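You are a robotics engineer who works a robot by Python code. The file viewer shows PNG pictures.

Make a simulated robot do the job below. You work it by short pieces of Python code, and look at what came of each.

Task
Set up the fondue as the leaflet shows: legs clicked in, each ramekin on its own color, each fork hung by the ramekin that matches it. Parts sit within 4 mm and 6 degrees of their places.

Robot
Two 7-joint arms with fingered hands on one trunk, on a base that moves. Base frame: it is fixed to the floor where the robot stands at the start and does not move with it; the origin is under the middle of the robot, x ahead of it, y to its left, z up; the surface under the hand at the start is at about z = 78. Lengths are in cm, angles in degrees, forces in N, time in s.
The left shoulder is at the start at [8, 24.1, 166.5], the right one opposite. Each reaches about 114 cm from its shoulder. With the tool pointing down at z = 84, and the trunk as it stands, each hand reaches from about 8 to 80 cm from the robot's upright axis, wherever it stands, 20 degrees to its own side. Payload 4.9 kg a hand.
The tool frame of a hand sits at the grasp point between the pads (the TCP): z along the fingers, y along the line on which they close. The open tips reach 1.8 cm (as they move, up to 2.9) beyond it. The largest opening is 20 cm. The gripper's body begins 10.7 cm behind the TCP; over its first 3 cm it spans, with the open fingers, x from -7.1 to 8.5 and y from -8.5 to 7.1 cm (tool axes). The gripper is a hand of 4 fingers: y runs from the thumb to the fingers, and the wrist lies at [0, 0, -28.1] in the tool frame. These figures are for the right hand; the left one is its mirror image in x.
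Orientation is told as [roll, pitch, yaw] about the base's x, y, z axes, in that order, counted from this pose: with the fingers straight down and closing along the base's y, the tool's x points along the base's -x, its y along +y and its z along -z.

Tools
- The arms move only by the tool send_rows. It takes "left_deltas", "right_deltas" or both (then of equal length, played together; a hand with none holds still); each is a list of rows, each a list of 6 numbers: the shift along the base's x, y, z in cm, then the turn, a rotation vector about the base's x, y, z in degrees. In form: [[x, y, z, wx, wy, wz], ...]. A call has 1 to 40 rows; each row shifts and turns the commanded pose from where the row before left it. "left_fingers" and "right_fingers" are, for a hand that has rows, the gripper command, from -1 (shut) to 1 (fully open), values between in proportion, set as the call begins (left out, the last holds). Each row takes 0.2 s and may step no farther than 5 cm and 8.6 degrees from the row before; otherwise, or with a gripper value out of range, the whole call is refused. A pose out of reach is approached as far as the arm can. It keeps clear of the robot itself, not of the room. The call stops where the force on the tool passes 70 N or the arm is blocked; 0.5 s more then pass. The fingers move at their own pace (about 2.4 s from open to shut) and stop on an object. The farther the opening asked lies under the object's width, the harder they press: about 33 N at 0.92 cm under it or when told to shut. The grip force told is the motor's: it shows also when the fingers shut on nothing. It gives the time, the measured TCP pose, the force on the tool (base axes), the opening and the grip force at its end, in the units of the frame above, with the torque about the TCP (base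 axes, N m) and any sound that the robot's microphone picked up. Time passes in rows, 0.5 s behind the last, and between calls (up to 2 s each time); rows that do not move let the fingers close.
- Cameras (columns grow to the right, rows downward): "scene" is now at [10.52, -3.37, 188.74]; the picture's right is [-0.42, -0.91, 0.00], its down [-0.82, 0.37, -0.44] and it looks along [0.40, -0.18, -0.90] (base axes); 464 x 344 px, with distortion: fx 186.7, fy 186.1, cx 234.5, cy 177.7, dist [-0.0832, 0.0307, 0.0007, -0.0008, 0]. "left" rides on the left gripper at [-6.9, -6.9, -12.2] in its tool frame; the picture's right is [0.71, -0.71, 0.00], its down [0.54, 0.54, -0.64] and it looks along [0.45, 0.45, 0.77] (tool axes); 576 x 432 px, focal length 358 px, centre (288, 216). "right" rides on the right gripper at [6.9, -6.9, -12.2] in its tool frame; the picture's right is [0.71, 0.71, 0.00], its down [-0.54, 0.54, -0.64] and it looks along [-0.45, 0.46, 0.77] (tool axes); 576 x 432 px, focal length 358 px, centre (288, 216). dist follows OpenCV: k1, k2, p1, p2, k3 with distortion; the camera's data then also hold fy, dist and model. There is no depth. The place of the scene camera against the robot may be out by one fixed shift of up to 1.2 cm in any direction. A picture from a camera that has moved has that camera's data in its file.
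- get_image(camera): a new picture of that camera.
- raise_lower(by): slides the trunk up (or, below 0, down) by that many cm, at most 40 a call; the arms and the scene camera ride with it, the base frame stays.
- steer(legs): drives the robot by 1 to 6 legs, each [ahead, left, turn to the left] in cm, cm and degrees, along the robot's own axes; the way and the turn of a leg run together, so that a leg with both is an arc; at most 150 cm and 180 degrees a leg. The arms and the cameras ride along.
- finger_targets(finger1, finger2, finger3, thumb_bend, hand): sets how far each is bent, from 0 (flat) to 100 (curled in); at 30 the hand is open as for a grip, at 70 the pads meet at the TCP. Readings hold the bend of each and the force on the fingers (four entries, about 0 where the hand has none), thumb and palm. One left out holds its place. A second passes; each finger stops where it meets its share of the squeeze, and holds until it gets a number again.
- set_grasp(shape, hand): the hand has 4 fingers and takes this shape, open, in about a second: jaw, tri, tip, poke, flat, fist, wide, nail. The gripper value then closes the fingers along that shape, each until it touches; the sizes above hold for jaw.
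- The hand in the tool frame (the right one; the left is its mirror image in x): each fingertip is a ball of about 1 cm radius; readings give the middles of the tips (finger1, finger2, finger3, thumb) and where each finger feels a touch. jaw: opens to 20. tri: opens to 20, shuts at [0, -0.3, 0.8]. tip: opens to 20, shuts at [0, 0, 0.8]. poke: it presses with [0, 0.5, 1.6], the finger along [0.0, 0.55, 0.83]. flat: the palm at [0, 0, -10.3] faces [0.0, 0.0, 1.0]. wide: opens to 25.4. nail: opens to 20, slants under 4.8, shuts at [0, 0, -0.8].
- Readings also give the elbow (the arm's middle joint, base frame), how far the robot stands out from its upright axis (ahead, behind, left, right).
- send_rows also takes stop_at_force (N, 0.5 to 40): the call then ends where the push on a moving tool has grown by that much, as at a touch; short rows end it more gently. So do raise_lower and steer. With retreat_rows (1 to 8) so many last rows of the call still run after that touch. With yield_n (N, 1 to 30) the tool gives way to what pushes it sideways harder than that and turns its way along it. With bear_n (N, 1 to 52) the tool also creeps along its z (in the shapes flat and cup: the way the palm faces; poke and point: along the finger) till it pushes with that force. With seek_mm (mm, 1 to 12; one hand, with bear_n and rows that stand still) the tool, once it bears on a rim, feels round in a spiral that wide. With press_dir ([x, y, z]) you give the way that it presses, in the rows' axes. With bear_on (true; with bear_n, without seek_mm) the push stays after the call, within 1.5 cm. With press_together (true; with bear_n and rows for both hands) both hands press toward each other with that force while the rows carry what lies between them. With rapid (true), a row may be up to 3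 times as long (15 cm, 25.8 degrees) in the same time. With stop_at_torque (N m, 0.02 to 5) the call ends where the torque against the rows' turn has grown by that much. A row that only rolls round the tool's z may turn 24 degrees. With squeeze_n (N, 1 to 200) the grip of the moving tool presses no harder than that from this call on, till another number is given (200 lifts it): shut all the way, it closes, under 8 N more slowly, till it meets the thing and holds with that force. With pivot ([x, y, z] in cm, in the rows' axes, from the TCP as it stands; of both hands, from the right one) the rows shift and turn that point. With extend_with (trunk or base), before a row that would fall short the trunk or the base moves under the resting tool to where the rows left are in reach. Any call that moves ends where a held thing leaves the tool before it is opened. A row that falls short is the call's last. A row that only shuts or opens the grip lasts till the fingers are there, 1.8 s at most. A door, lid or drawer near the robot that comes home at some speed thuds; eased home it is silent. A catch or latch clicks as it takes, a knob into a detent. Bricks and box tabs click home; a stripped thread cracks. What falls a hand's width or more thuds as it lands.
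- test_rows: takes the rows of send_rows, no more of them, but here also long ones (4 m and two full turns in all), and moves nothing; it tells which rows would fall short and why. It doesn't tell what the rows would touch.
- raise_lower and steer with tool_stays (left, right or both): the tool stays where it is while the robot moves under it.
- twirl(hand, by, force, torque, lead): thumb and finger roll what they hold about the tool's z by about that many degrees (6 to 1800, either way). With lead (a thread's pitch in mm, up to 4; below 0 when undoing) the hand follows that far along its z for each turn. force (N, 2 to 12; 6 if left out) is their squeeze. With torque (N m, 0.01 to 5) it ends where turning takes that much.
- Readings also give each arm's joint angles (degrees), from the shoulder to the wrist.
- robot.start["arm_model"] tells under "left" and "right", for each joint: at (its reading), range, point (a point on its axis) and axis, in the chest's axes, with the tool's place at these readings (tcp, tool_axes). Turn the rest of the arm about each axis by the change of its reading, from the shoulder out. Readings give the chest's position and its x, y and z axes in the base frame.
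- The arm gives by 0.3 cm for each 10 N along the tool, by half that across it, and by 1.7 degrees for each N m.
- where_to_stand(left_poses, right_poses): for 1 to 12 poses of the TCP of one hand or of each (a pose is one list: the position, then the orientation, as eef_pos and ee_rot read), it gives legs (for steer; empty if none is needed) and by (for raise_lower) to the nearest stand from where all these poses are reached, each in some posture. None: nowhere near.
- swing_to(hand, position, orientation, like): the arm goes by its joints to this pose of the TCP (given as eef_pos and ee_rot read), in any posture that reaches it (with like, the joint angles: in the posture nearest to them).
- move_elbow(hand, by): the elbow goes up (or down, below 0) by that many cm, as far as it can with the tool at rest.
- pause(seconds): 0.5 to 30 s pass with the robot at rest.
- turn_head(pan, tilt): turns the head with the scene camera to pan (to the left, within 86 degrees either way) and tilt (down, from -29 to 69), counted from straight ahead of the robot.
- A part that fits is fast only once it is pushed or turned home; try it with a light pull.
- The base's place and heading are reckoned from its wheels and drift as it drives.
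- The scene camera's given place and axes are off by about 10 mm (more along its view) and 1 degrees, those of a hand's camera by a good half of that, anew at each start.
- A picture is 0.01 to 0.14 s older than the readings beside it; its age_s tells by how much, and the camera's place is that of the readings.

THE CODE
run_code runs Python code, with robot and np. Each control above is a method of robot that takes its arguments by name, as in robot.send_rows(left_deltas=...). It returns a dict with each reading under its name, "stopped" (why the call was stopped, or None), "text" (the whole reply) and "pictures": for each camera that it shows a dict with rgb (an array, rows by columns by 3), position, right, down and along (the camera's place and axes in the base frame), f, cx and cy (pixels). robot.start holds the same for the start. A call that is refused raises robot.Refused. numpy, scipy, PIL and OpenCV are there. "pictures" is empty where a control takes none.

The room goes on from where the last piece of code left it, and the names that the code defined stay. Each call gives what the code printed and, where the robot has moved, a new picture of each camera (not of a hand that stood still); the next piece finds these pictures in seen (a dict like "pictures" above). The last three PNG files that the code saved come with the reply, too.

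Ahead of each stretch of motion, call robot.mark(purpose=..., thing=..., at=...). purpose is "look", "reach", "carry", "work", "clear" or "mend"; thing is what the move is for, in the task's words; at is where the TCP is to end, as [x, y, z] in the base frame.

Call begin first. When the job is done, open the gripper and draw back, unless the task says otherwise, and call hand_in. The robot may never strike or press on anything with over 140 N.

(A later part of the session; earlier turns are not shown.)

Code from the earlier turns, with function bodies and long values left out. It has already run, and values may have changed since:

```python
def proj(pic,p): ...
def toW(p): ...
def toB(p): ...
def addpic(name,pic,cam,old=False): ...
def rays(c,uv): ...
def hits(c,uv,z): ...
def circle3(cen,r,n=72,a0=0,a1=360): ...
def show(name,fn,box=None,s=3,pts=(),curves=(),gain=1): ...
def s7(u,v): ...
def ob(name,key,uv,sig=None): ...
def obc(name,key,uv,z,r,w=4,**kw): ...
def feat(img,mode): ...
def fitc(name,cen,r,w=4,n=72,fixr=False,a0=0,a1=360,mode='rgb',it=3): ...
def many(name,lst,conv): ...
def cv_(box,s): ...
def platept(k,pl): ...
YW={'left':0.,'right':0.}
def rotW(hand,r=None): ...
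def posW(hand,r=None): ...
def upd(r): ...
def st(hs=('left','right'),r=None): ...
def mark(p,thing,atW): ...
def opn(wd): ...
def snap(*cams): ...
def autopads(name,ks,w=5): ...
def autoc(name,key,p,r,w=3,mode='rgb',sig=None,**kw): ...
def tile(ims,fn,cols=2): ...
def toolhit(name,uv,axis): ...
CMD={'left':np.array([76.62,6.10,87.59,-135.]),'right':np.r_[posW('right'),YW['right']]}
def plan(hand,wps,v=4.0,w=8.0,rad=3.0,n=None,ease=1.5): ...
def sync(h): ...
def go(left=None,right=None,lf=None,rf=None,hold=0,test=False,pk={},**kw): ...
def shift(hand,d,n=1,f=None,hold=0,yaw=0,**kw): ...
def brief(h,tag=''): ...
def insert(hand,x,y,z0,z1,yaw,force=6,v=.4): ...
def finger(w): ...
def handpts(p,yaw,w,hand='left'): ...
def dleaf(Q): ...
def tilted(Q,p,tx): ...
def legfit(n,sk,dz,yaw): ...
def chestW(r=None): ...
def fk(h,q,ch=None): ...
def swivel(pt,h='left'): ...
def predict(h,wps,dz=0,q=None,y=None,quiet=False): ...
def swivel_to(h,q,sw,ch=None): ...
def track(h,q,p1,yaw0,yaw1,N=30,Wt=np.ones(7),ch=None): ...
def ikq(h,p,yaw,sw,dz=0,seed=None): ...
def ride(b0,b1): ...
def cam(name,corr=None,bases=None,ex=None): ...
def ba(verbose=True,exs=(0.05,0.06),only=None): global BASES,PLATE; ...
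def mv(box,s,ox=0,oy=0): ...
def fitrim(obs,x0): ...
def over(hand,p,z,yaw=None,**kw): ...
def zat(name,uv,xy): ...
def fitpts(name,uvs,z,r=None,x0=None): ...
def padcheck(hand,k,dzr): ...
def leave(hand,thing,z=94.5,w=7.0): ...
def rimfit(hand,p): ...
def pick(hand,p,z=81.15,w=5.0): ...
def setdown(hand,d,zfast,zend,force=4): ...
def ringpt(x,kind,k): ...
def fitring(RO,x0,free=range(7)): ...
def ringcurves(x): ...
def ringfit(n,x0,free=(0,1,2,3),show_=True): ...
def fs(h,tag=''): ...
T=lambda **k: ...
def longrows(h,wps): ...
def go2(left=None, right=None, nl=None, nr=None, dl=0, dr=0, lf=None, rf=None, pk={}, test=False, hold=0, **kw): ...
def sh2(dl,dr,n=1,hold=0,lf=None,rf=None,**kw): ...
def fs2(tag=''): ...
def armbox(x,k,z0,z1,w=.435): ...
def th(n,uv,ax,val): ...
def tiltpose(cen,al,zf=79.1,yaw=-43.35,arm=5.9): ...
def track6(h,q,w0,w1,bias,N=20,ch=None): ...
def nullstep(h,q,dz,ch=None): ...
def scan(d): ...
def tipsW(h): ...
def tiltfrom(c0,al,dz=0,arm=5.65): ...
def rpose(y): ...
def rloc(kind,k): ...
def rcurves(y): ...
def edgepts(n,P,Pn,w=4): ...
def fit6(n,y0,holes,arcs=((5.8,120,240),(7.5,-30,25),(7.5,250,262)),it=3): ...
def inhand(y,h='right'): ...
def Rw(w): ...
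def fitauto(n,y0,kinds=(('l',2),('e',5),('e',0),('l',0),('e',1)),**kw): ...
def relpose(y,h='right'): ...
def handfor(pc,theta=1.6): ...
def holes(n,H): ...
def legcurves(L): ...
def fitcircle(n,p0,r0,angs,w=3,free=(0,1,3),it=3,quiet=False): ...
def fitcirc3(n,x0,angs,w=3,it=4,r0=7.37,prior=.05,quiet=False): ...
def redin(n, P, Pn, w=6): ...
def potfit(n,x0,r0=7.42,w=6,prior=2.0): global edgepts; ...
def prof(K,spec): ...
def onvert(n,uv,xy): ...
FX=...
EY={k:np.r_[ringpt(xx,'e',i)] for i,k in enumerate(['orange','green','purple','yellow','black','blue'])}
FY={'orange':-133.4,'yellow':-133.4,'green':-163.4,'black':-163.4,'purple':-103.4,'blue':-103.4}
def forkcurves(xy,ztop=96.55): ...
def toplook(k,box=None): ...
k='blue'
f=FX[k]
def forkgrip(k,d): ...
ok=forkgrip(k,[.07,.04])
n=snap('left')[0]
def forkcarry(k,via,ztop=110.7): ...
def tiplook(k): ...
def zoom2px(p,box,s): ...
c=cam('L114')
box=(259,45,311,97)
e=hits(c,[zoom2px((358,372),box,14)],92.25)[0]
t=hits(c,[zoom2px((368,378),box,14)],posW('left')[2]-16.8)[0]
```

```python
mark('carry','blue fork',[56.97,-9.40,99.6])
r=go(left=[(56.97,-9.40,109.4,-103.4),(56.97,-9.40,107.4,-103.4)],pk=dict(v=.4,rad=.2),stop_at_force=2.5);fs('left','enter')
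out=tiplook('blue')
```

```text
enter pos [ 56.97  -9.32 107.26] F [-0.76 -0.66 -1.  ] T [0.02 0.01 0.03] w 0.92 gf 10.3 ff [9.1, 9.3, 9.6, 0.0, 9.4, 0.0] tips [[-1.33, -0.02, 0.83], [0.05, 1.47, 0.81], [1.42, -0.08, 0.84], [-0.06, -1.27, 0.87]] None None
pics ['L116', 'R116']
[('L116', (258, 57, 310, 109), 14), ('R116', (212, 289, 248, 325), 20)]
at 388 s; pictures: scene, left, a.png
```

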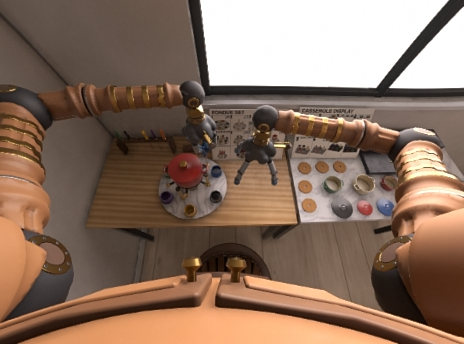

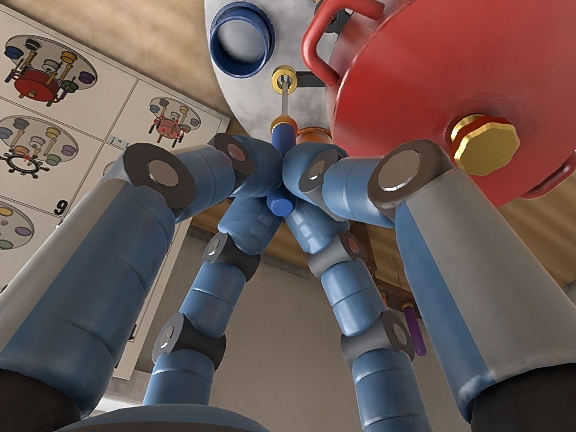

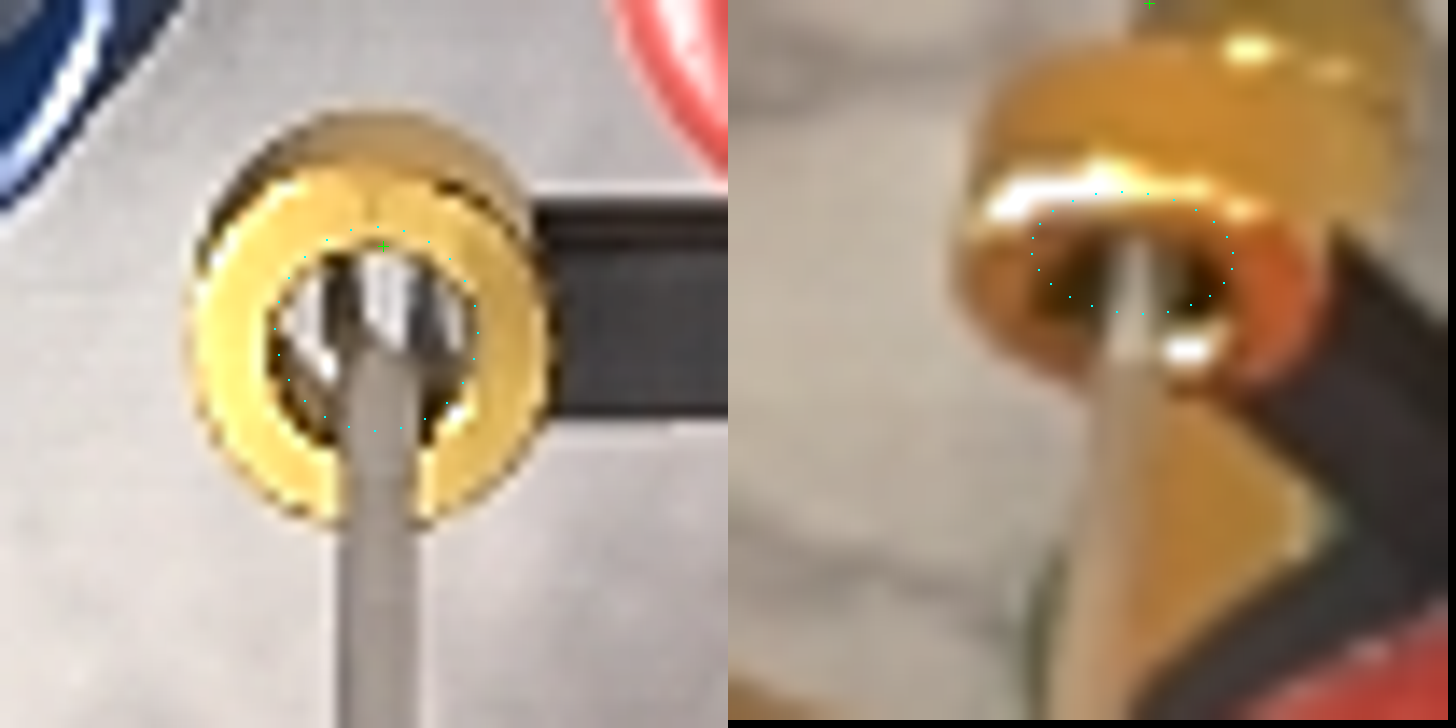

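```python
r=go(left=[(56.95,-9.40,100.8,-103.4)],pk=dict(v=.5,rad=.2),stop_at_force=3);fs('left','low')
if not r['stopped']:
    r=go(left=[(56.95,-9.40,99.5,-103.4)],pk=dict(v=.2,rad=.2),stop_at_force=2);fs('left','seat')
ns=snap('left','right')
uv=proj(cam(ns[1]),EY['blue']+[0,0,3])[0]
show(ns[1],'a.png',(uv[0]-80,uv[1]-80,uv[0]+80,uv[1]+80),6,gain=1.3).rotate(180).save('a.png')
```

```text
low pos [ 56.94  -9.33 100.83] F [ 0.57 -0.12  0.3 ] T [-0.04 -0.   -0.01] w 0.99 gf 9.7 ff [9.7, 9.3, 10.4, 0.1, 9.5, 0.0] tips [[-1.33, -0.02, 0.83], [-0.02, 1.48, 0.7], [1.42, -0.08, 0.84], [-0.06, -1.27, 0.87]] None None
seat pos [56.93 -9.4  99.55] F [-0.25 -1.   -0.2 ] T [0.04 0.03 0.02] w 0.99 gf 10.5 ff [9.3, 9.2, 10.1, 0.1, 9.5, 0.1] tips [[-1.33, -0.02, 0.83], [-0.02, 1.48, 0.7], [1.42, -0.08, 0.84], [-0.06, -1.27, 0.87]] stopped in row 9 (left hand): the force on the tool changed by as much as was asked; the commanded pose now lies on the row's line, as far along as the tool got None
pics ['L117', 'R117']
at 394 s; pictures: scene, left, a.png
```

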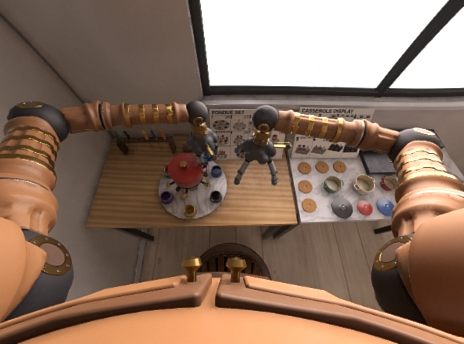

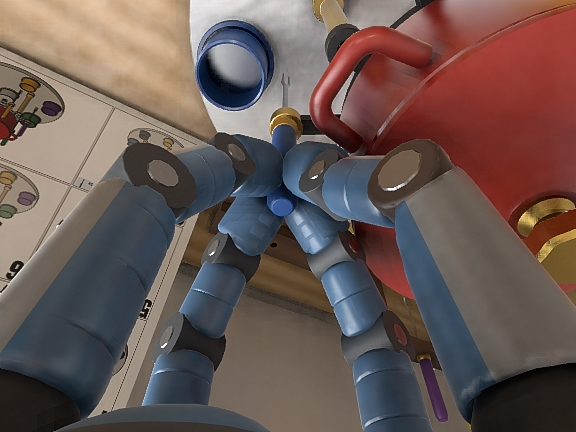

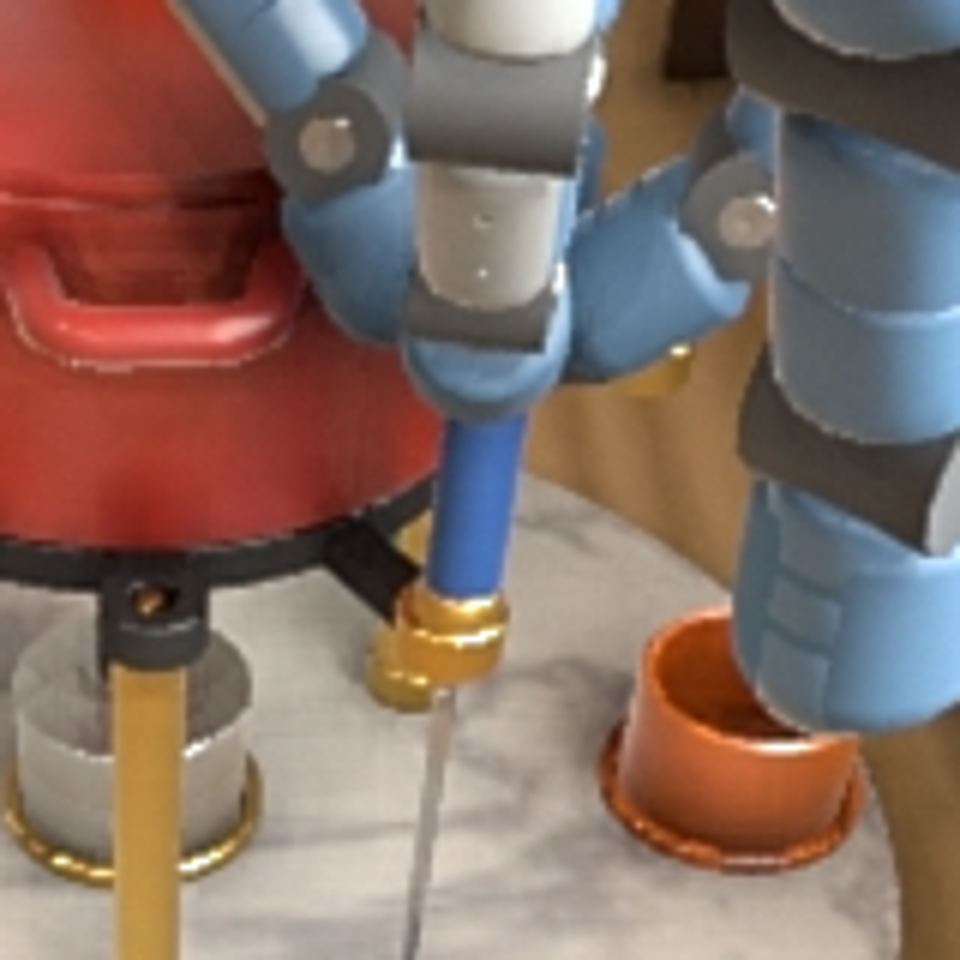

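```python
sync('left');CMD['left'][3:]=[-103.4,0,0]
print(CMD['left'],YW)
mark('clear','blue fork',[56.95,-9.4,104])
r=shift('left',[0,0,0],1,f=opn(2.0));fs('left','open')
k='black';f=FX[k]
Lp=[(57.0,-9.45,105.5,-103.4),(66,10,106.5,-130),(f[0]-.5,f[1]-.7,103.5,FY[k]),(f[0],f[1],99.3,FY[k])]
go(left=Lp,test=True,pk=dict(rad=3))
```

```text
[  56.93   -9.4    99.55 -103.4     0.      0.  ] {'left': np.float64(-103.6), 'right': np.float64(44.70000000000002)}
open pos [56.88 -9.47 99.54] F [-0.08  0.14  0.38] T [0.01 0.02 0.  ] w 2.04 gf 0.0 ff [0.0, 0.0, 0.0, 0.0, 0.0, 0.1] tips [[-1.94, -0.07, 0.88], [0.03, 1.91, 0.66], [1.86, 0.01, 0.79], [-0.03, -1.97, 0.78]] None None
16 every row is in reach
at 395 s; pictures: scene, left
```

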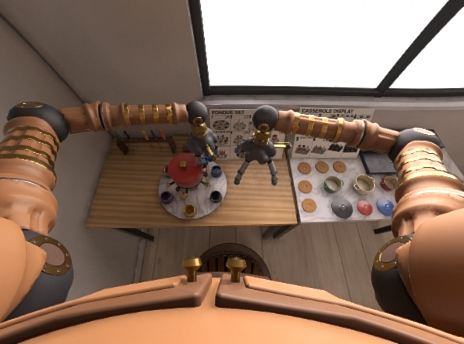

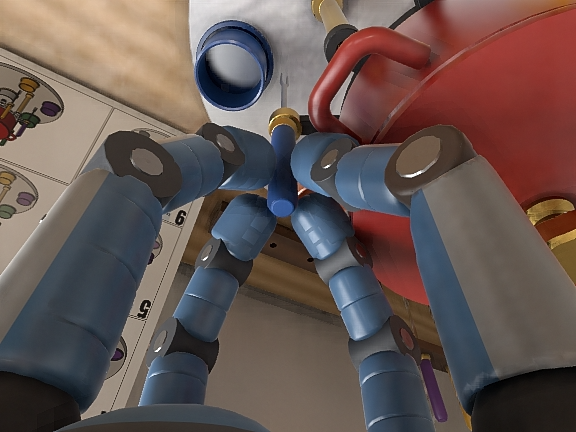

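```python
mark('reach','black fork',[f[0],f[1],96.45])
r=go(left=Lp,pk=dict(rad=3));brief('left')
n,box=toplook('black')
```

```text
t 399.7 [75.56 37.24 99.2 ] F [-0.92  0.04  0.3 ] w 2.08 elbowY 34.0  []
pics ['L118']
box (222, 75, 342, 215) hand [75.56 37.24 99.2 ] fork (75.53, 37.05) CMD [  75.53   37.05   99.3  -163.4     0.      0.  ]
at 400 s; pictures: scene, left, a.png
```

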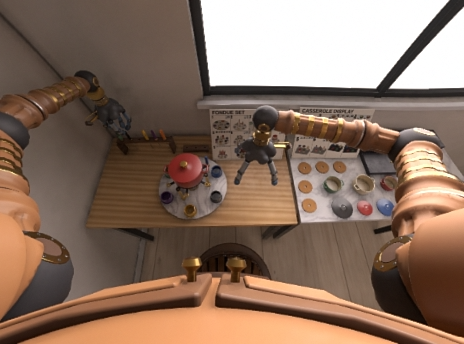

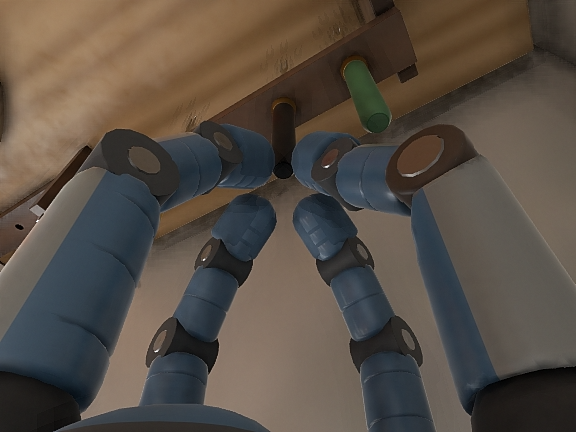

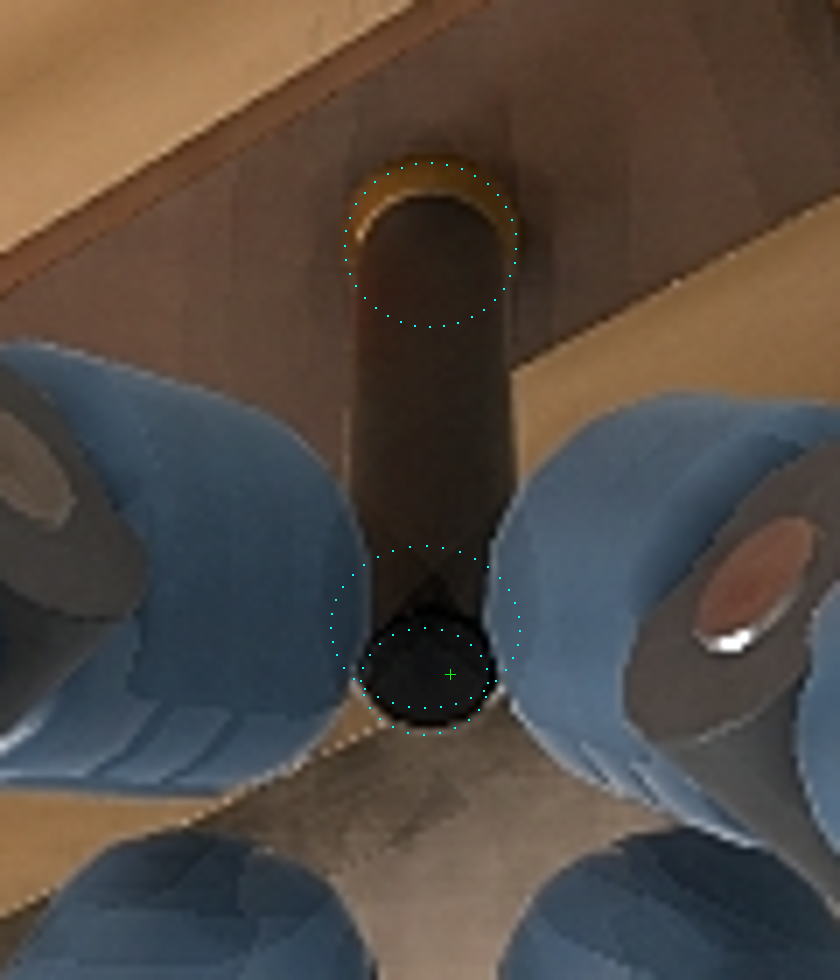

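```python
def forkgrip(k,d):
    c=CMD['left'].copy();dz=96.4-c[2]
    r=go(left=[(c[0]+d[0],c[1]+d[1],c[2]+dz*.4,c[3]),(c[0]+d[0],c[1]+d[1],c[2]+dz,c[3])],pk=dict(v=1.3,rad=.4));fs('left','down')
    if max(r['left_finger forces'])>1.5: return False
    r=shift('left',[0,0,0],1,f=opn(0.0),hold=2,squeeze_n=10);fs('left','grip');print(r.get('left_touch'))
    return np.array(r['left_finger forces'])[[0,1,2,4]].min()>2
ok=forkgrip('black',(-.07,.02));print(ok)
```

```text
down pos [75.51 36.97 96.35] F [0.12 0.71 1.  ] T [-0.02 -0.04  0.01] w 2.08 gf 0.1 ff [0.0, 0.0, 0.0, 0.1, 0.0, 0.0] tips [[-1.94, -0.03, 0.76], [0.03, 1.91, 0.66], [2.12, 0.09, 0.79], [-0.03, -1.97, 0.78]] None None
grip pos [75.51 36.97 96.36] F [ 0.12 -0.05  0.23] T [-0.02  0.03  0.01] w 0.99 gf 7.3 ff [5.6, 6.6, 6.2, 0.0, 6.7, 0.1] tips [[-1.32, -0.08, 0.79], [-0.01, 1.53, 0.77], [1.47, 0.0, 0.75], [0.04, -1.28, 0.85]] None None
[[-0.6, -0.03, 0.78], [-0.03, 0.77, 0.83], [0.81, -0.01, 0.85], [0.02, -0.64, 0.82]]
True
at 402 s; pictures: scene, left
```

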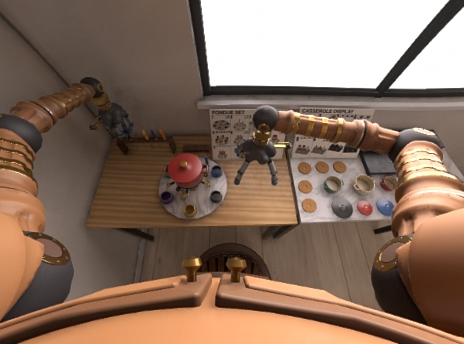

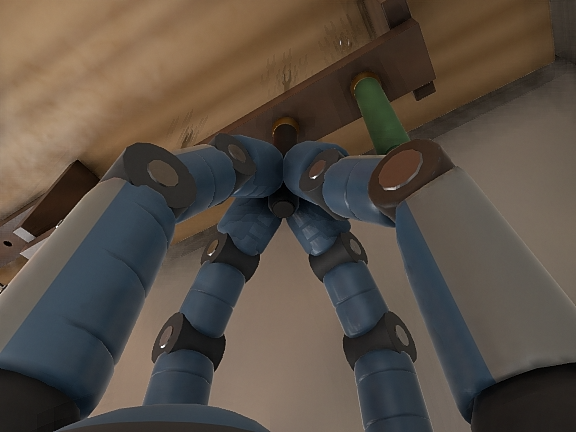

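```python
out=forkcarry('black',[(68,31),(45,16),(37.5,6),(37.5,-5)])
```

```text
28 every row is in reach
over eye pos [ 46.    -9.67 109.91] F [ 0.46 -1.12 -0.2 ] T [ 0.03  0.02 -0.01] w 0.88 gf 9.3 ff [7.8, 8.8, 9.4, 0.1, 9.7, 0.0] tips [[-1.32, -0.08, 0.79], [-0.01, 1.53, 0.77], [1.47, 0.0, 0.75], [0.04, -1.28, 0.85]] None None
pics ['L119', 'R119']
[('L119', (258, 46, 310, 98), 14), ('R119', (316, 288, 352, 324), 20)]
at 409 s; pictures: scene, left, a.png
```

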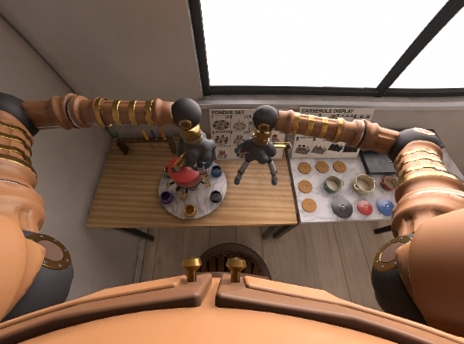

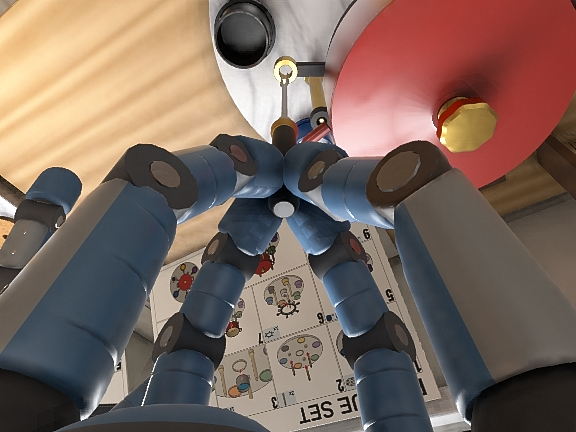

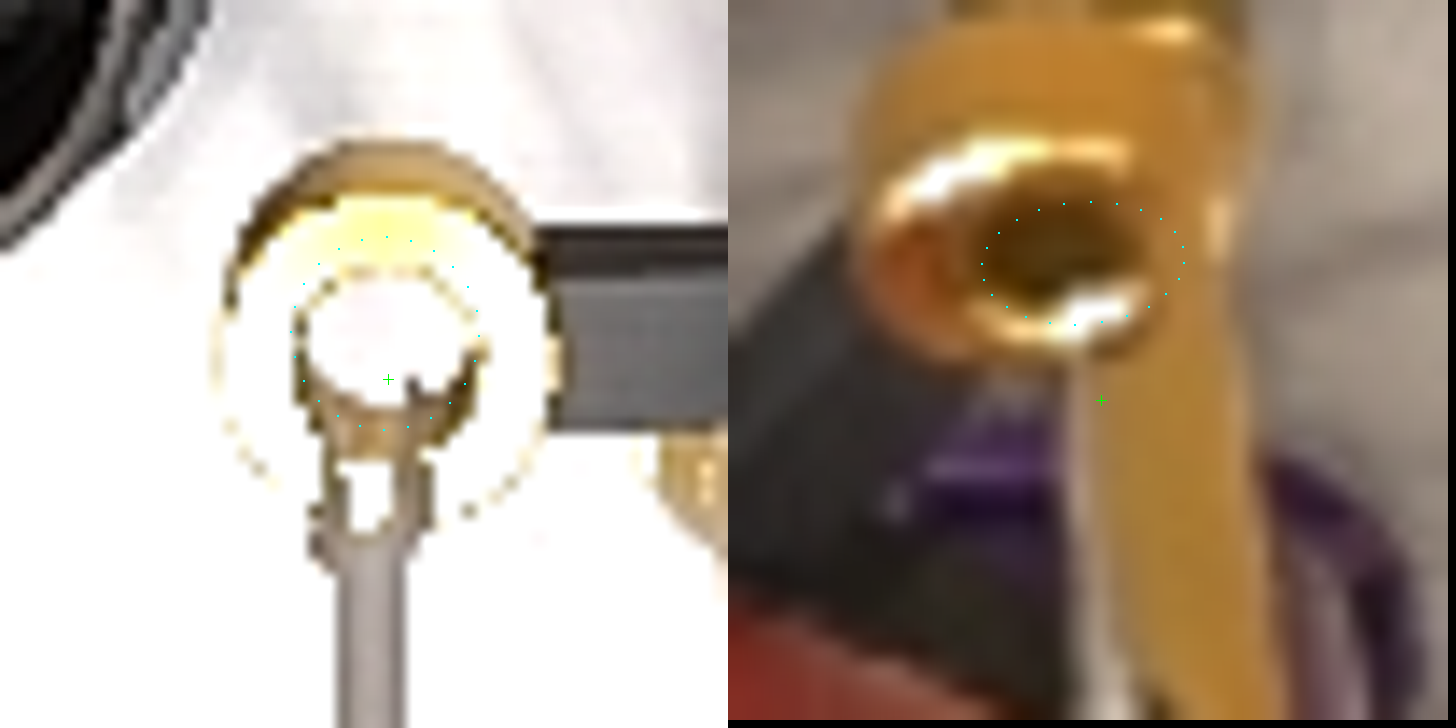

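```python
def forkdown(k,d):
    c=CMD['left'].copy();x,y=c[0]+d[0],c[1]+d[1]
    mark('carry',k+' fork',[x,y,99.55])
    r=go(left=[(x,y,109.4,c[3]),(x,y,100.6,c[3])],pk=dict(v=.5,rad=.2),stop_at_force=3);fs('left','low')
    if not r['stopped']:
        r=go(left=[(x,y,99.4,c[3])],pk=dict(v=.2,rad=.2),stop_at_force=2.5);fs('left','seat')
    CMD['left']=np.array([x,y,posW('left')[2] if r['stopped'] else CMD['left'][2],c[3],0,0])
    ns=snap('left','right');e=EY[k]
    uv=proj(cam(ns[1]),e+[0,0,3])[0];a=show(ns[1],None,(uv[0]-60,uv[1]-60,uv[0]+60,uv[1]+60),6,gain=1.3).rotate(180)
    uv=proj(cam(ns[0]),e)[0];b=show(ns[0],None,(uv[0]-60,uv[1]-60,uv[0]+60,uv[1]+60),6,gain=1.0)
    tile([b,a],'a.png');return r
r=forkdown('black',(.05,.06))
```

```text
low pos [ 46.    -9.69 100.57] F [-0.2  -0.22 -0.8 ] T [-0.    0.03 -0.01] w 0.96 gf 10.0 ff [8.6, 9.6, 10.1, 0.0, 9.8, 0.0] tips [[-1.32, -0.08, 0.79], [-0.01, 1.53, 0.77], [1.47, 0.0, 0.75], [0.04, -1.28, 0.85]] None None
seat pos [46.03 -9.8  99.46] F [-0.07  0.07 -0.1 ] T [-0.02 -0.04 -0.01] w 0.97 gf 10.2 ff [8.3, 9.5, 10.2, 0.0, 9.9, 0.0] tips [[-1.32, -0.08, 0.79], [-0.01, 1.53, 0.77], [1.47, 0.0, 0.75], [-0.03, -1.3, 0.69]] stopped in row 8 (left hand): the force on the tool changed by as much as was asked; the commanded pose now lies on the row's line, as far along as the tool got None
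pics ['L120', 'R120']
at 416 s; pictures: scene, left, a.png
```

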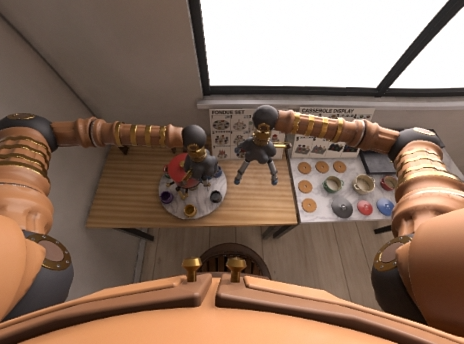

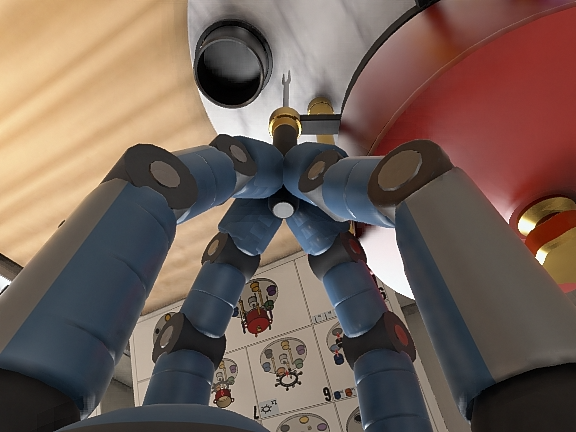

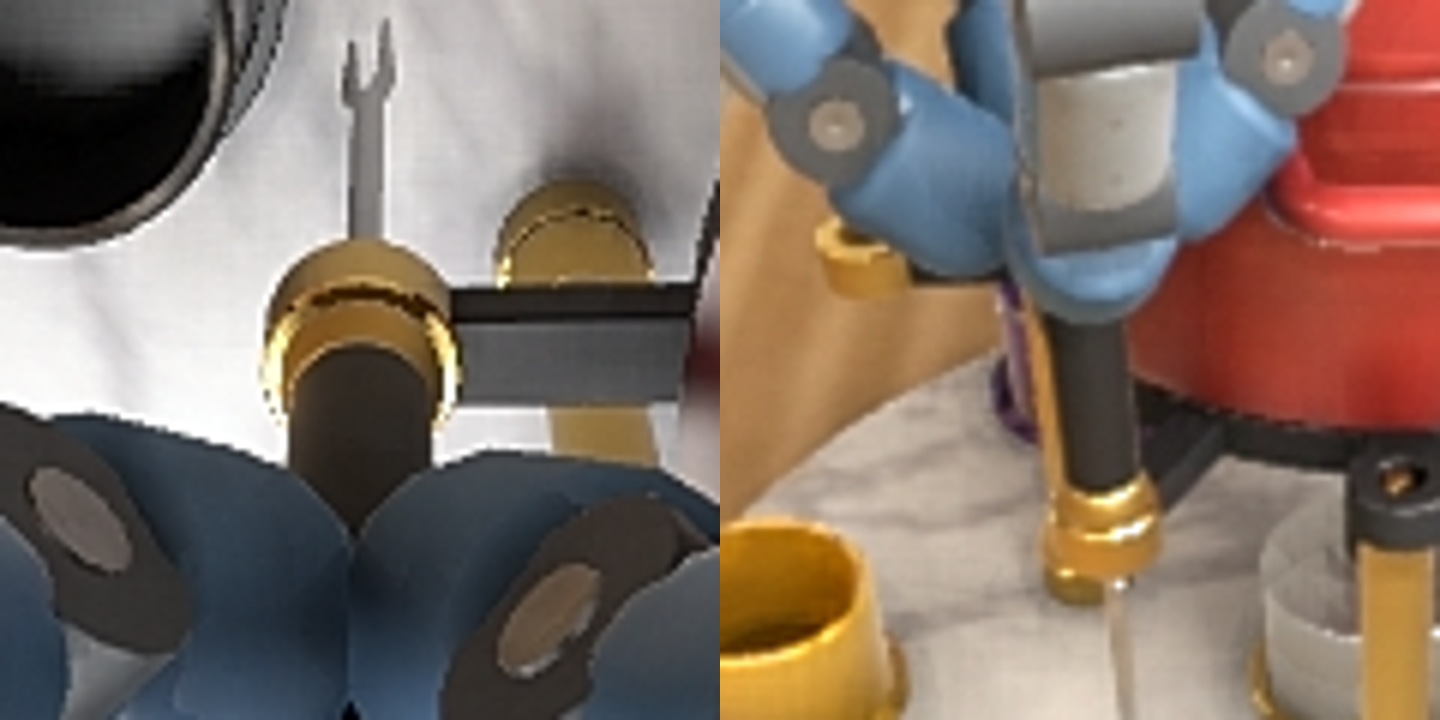

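```python
def forknext(prev,k,via):
    c=CMD['left'].copy();f=FX[k]
    Lp=[(c[0],c[1],106.5,c[3])]+via+[(f[0]-.5,f[1]-.7,103.5,FY[k]),(f[0],f[1],99.3,FY[k])]
    t=robot.test_rows(left_deltas=plan('left',Lp,rad=3))['text'].split('\n')[0];print(t)
    if 'every row' not in t: return None
    mark('clear',prev+' fork',[c[0],c[1],c[2]])
    r=shift('left',[0,0,0],1,f=opn(2.05));fs('left','open')
    if max(r['left_finger forces'])>1.5: return None
    mark('reach',k+' fork',[f[0],f[1],96.4])
    r=go(left=Lp,pk=dict(rad=3));brief('left')
    return toplook(k)
o=forknext('black','orange',[(59,1.7,107,-150)])
```

```text
every row is in reach
open pos [46.02 -9.8  99.46] F [0.17 0.11 0.25] T [-0.01  0.01  0.03] w 2.15 gf 0.1 ff [0.0, 0.0, 0.0, 0.1, 0.0, 0.1] tips [[-1.91, 0.03, 0.79], [-0.03, 1.91, 0.86], [1.88, 0.05, 0.73], [0.01, -2.04, 0.7]] None None
 t 420.6 [75.86 16.93 99.63] F [ 0.23 -0.63  1.2 ] w 2.18 elbowY 31.2  []
pics ['L121']
box (225, 74, 345, 214) hand [75.86 16.93 99.63] fork (76.1, 17.03) CMD [  76.1    17.03   99.3  -133.4     0.      0.  ]
at 421 s; pictures: scene, left, a.png
```

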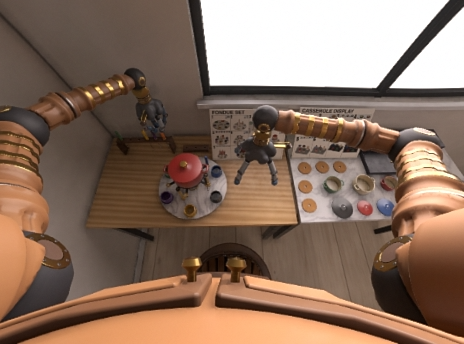

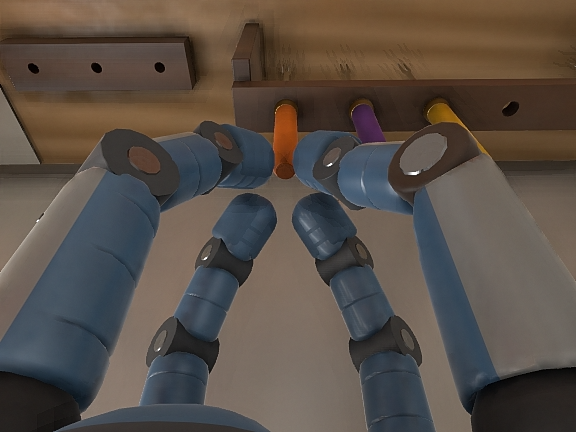

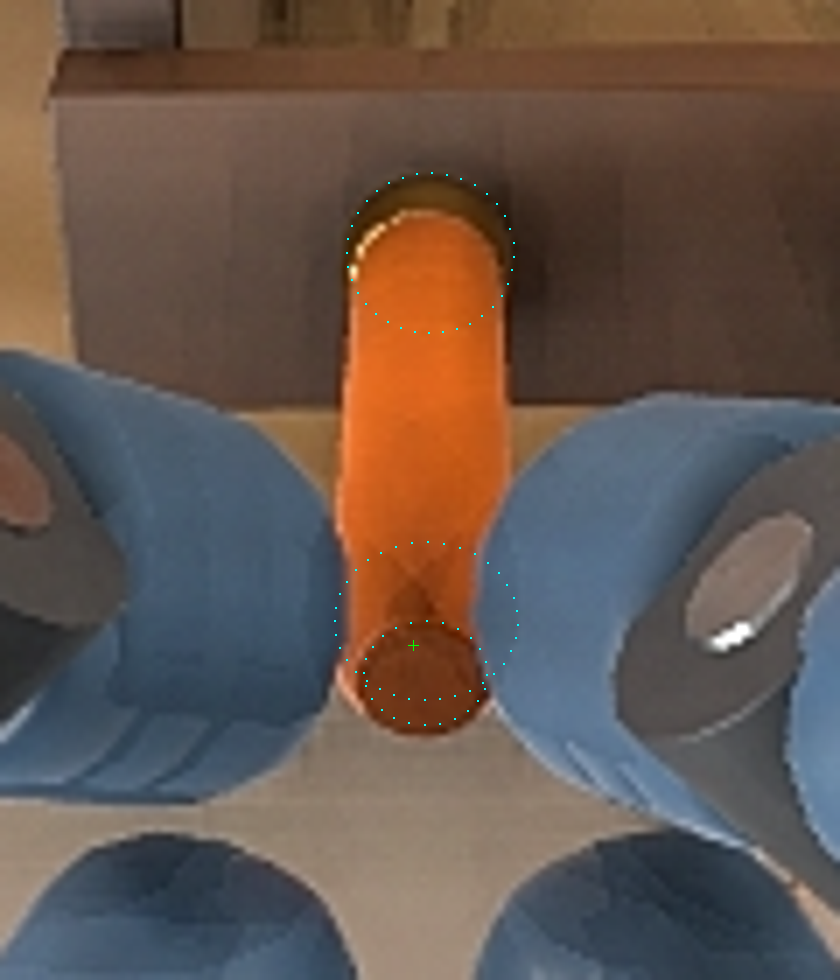

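```python
ok=forkgrip('orange',(.02,.07));print(ok)
if ok: out=forkcarry('orange',[(69,10)])
```

```text
down pos [76.04 17.08 96.53] F [ 0.37 -0.48 -0.1 ] T [-0.01 -0.   -0.01] w 2.18 gf 0.0 ff [0.1, 0.0, 0.2, 0.2, 0.0, 0.1] tips [[-2.05, 0.03, 0.76], [-0.03, 1.91, 0.86], [2.04, -0.04, 0.82], [0.05, -2.01, 0.81]] None None
grip pos [76.04 17.08 96.52] F [0.42 0.01 0.11] T [ 0.01  0.   -0.06] w 1.05 gf 10.4 ff [8.9, 7.6, 8.9, 0.0, 7.4, 0.0] tips [[-1.25, -0.02, 0.77], [0.02, 1.45, 0.8], [1.46, -0.03, 0.85], [0.03, -1.34, 0.74]] None None
[[-0.63, -0.02, 0.84], [0.0, 0.74, 0.7], [0.69, -0.04, 0.87], [0.02, -0.67, 0.73]]
True
13 every row is in reach
over eye pos [ 62.18  -0.06 110.02] F [ 0.32 -1.12  0.  ] T [ 0.01  0.01 -0.01] w 1.05 gf 9.8 ff [8.9, 7.6, 9.1, 0.1, 7.2, 0.0] tips [[-1.25, -0.02, 0.77], [0.02, 1.45, 0.8], [1.46, -0.03, 0.85], [0.03, -1.34, 0.74]] None None
pics ['L122', 'R122']
[('L122', (262, 47, 314, 99), 14), ('R122', (181, 336, 217, 372), 20)]
at 427 s; pictures: scene, left, a.png
```

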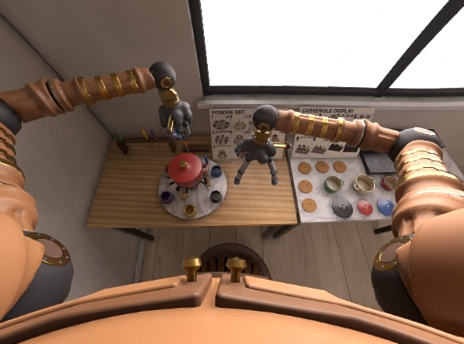

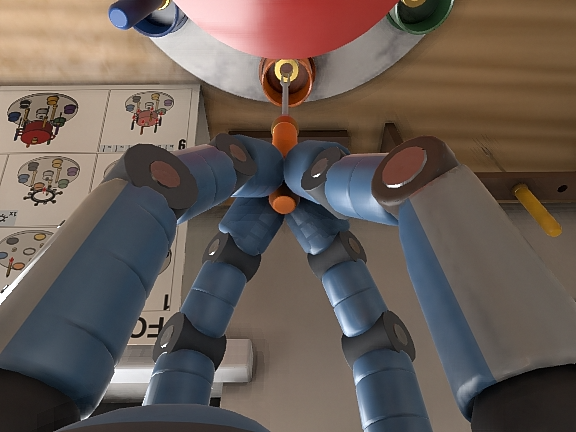

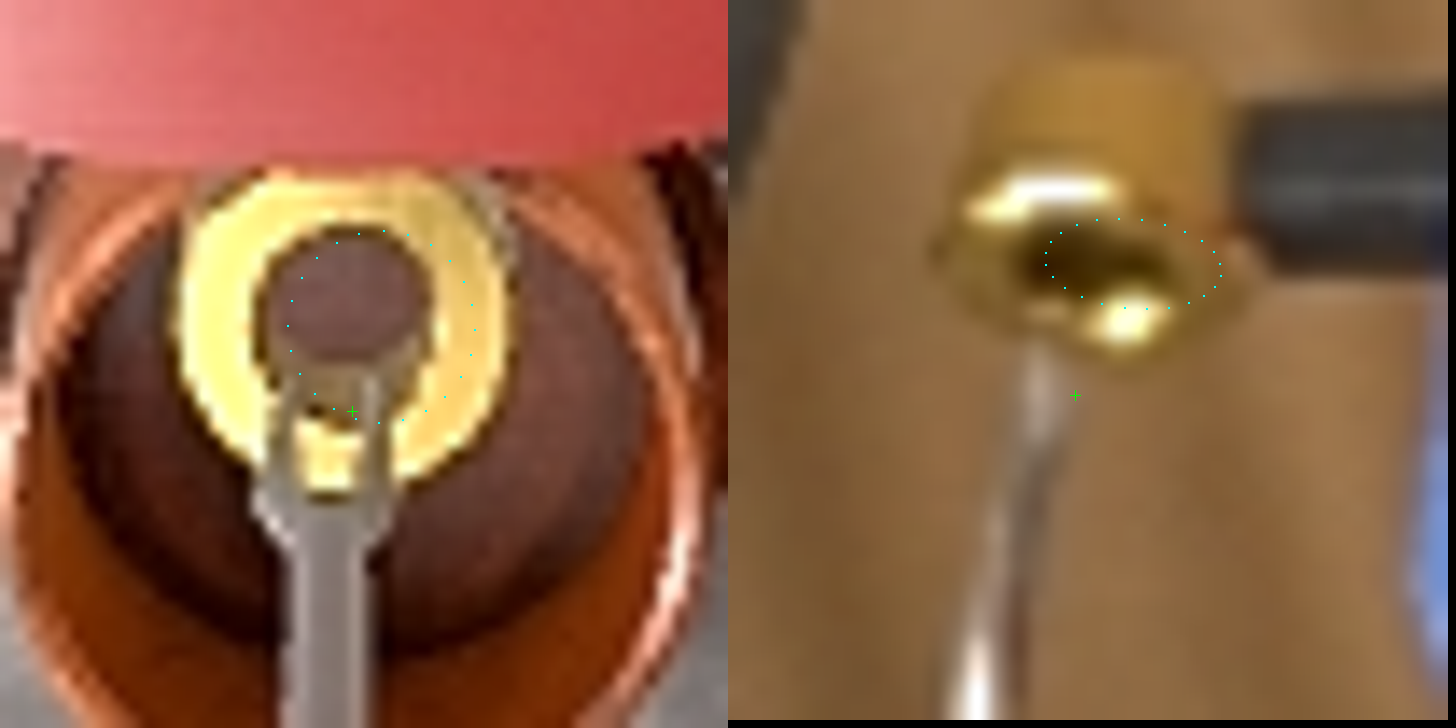

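```python
r=forkdown('orange',(-.15,.08))
```

```text
low pos [ 61.89   0.19 100.67] F [ 0.01 -0.28 -0.1 ] T [-0.01 -0.    0.04] w 1.05 gf 10.3 ff [9.0, 7.7, 9.1, 0.1, 7.2, 0.0] tips [[-1.25, -0.02, 0.77], [0.02, 1.45, 0.8], [1.46, -0.03, 0.85], [0.03, -1.34, 0.74]] None None
seat pos [61.93  0.08 99.88] F [-0.36  0.2  -0.3 ] T [ 0.   -0.01  0.  ] w 1.1 gf 9.6 ff [9.4, 7.8, 9.1, 0.0, 7.4, 0.0] tips [[-1.25, -0.02, 0.77], [0.02, 1.45, 0.8], [1.46, -0.03, 0.85], [0.03, -1.34, 0.74]] stopped in row 7 (left hand): the force on the tool changed by as much as was asked; the commanded pose now lies on the row's line, as far along as the tool got None
pics ['L123', 'R123']
at 434 s; pictures: scene, left, a.png
```

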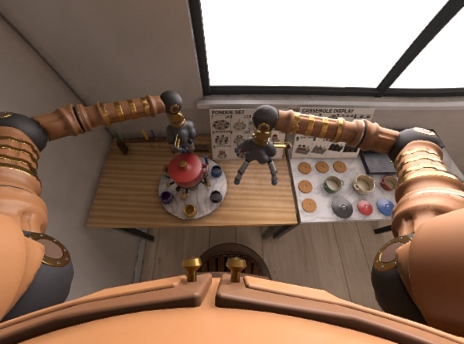

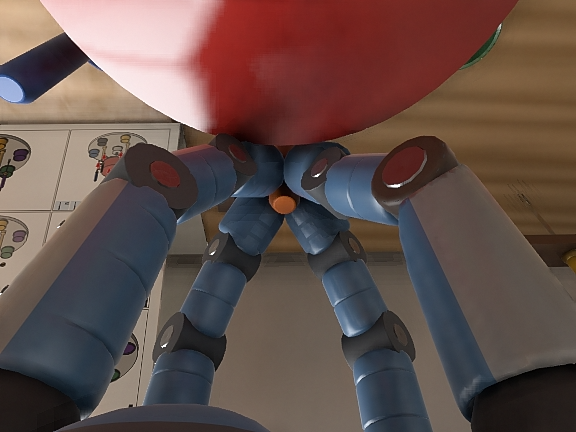

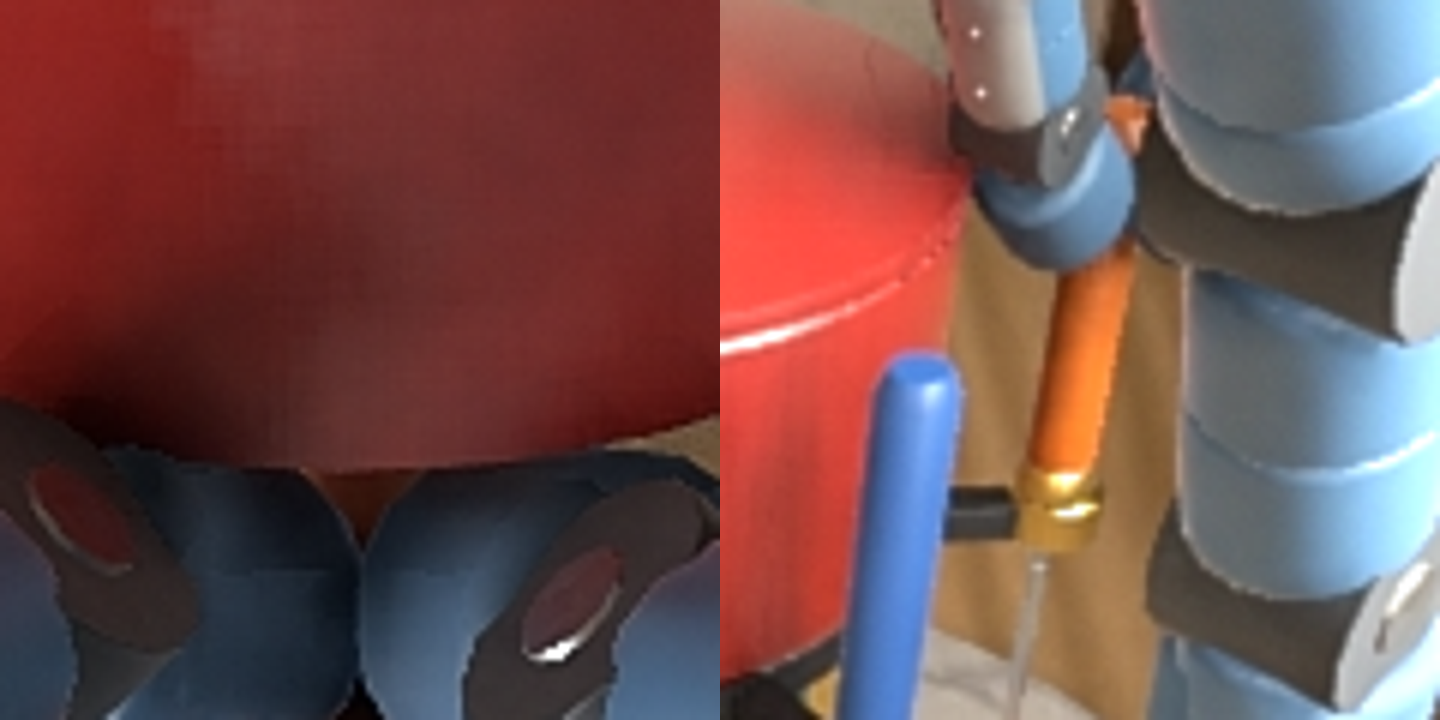

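```python
o=forknext('orange','yellow',[])
```

```text
every row is in reach
open pos [61.91  0.07 99.88] F [-0.23 -0.02  0.59] T [0.02 0.01 0.  ] w 2.01 gf 0.1 ff [0.1, 0.0, 0.1, 0.0, 0.0, 0.0] tips [[-1.94, 0.03, 0.84], [0.05, 1.89, 0.82], [1.87, 0.06, 0.81], [0.02, -1.95, 0.83]] None None
 t 438.2 [75.8  27.15 99.16] F [-0.64  0.19 -0.2 ] w 2.01 elbowY 33.2  []
pics ['L124']
box (221, 72, 341, 212) hand [75.8  27.15 99.16] fork (75.81, 27.02) CMD [  75.81   27.02   99.3  -133.4     0.      0.  ]
at 438 s; pictures: scene, left, a.png
```

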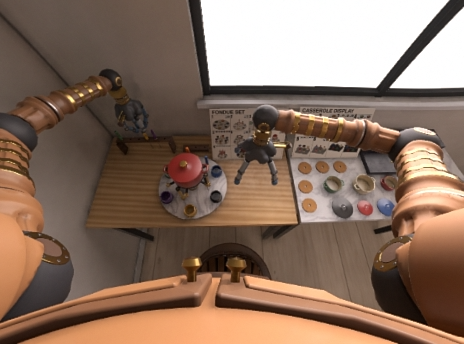

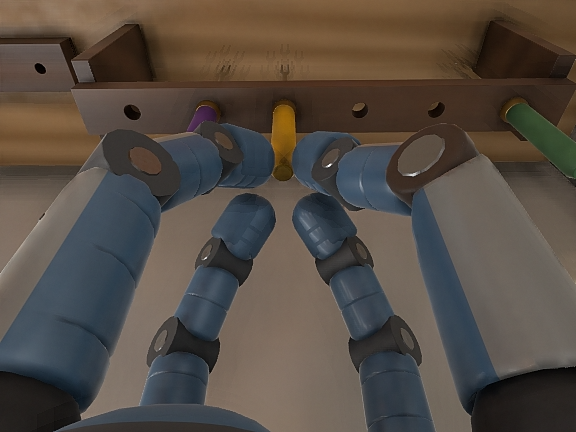

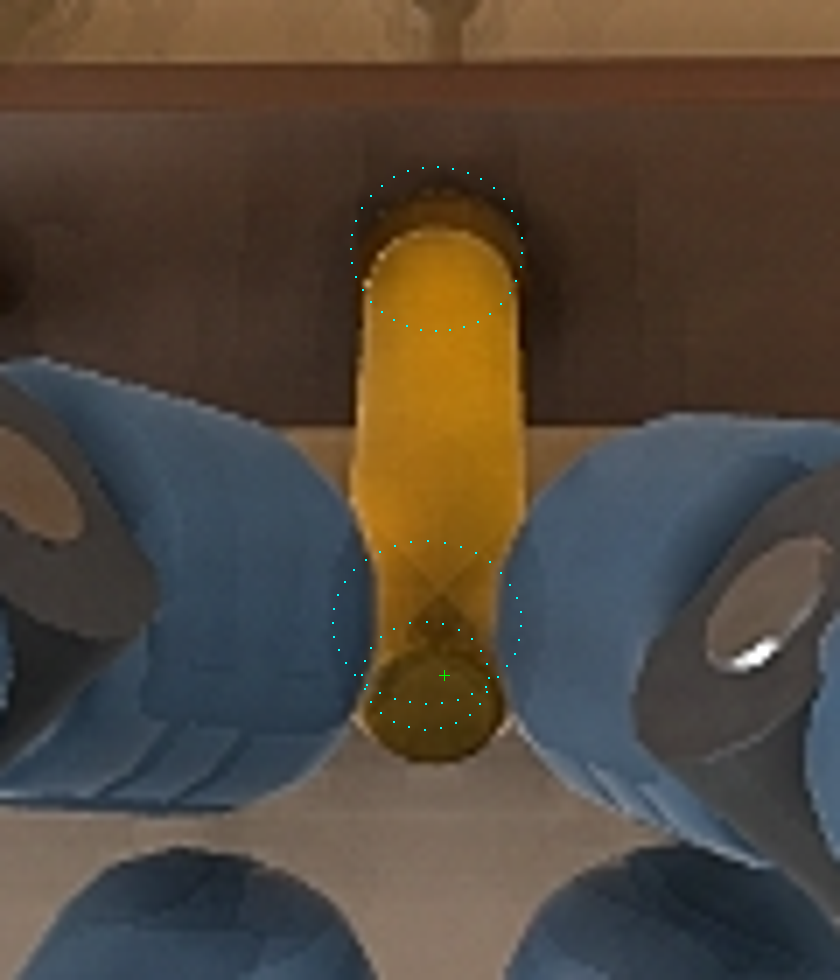

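```python
ok=forkgrip('yellow',(.08,0));print(ok)
if ok: out=forkcarry('yellow',[(46,15.5),(39.5,6.5)])
```

```text
down pos [75.85 27.02 96.39] F [-0.4  -0.58  0.3 ] T [0.01 0.01 0.01] w 2.01 gf 0.1 ff [0.1, 0.0, 0.0, 0.0, 0.0, 0.0] tips [[-1.94, 0.03, 0.84], [0.04, 2.02, 0.87], [1.95, -0.01, 0.79], [0.02, -1.95, 0.83]] None None
grip pos [75.82 27.04 96.39] F [ 0.01 -0.2   0.22] T [-0.01 -0.05  0.01] w 0.86 gf 9.6 ff [8.8, 9.6, 9.1, 0.0, 9.4, 0.1] tips [[-1.39, -0.01, 0.81], [-0.03, 1.45, 0.81], [1.38, -0.01, 0.77], [-0.12, -1.34, 0.74]] None None
[[-0.75, -0.02, 0.82], [0.01, 0.63, 0.82], [0.75, 0.02, 0.78], [0.02, -0.72, 0.8]]
True
22 every row is in reach
over eye pos [ 40.44  -0.63 109.78] F [-0.37  0.48  0.1 ] T [-0.03 -0.02 -0.01] w 0.87 gf 10.3 ff [9.0, 9.3, 9.5, 0.0, 9.2, 0.1] tips [[-1.39, -0.01, 0.81], [-0.03, 1.45, 0.81], [1.38, -0.01, 0.77], [-0.12, -1.34, 0.74]] None None
pics ['L125', 'R125']
[('L125', (261, 46, 313, 98), 14), ('R125', (355, 330, 391, 366), 20)]
at 446 s; pictures: scene, left, a.png
```

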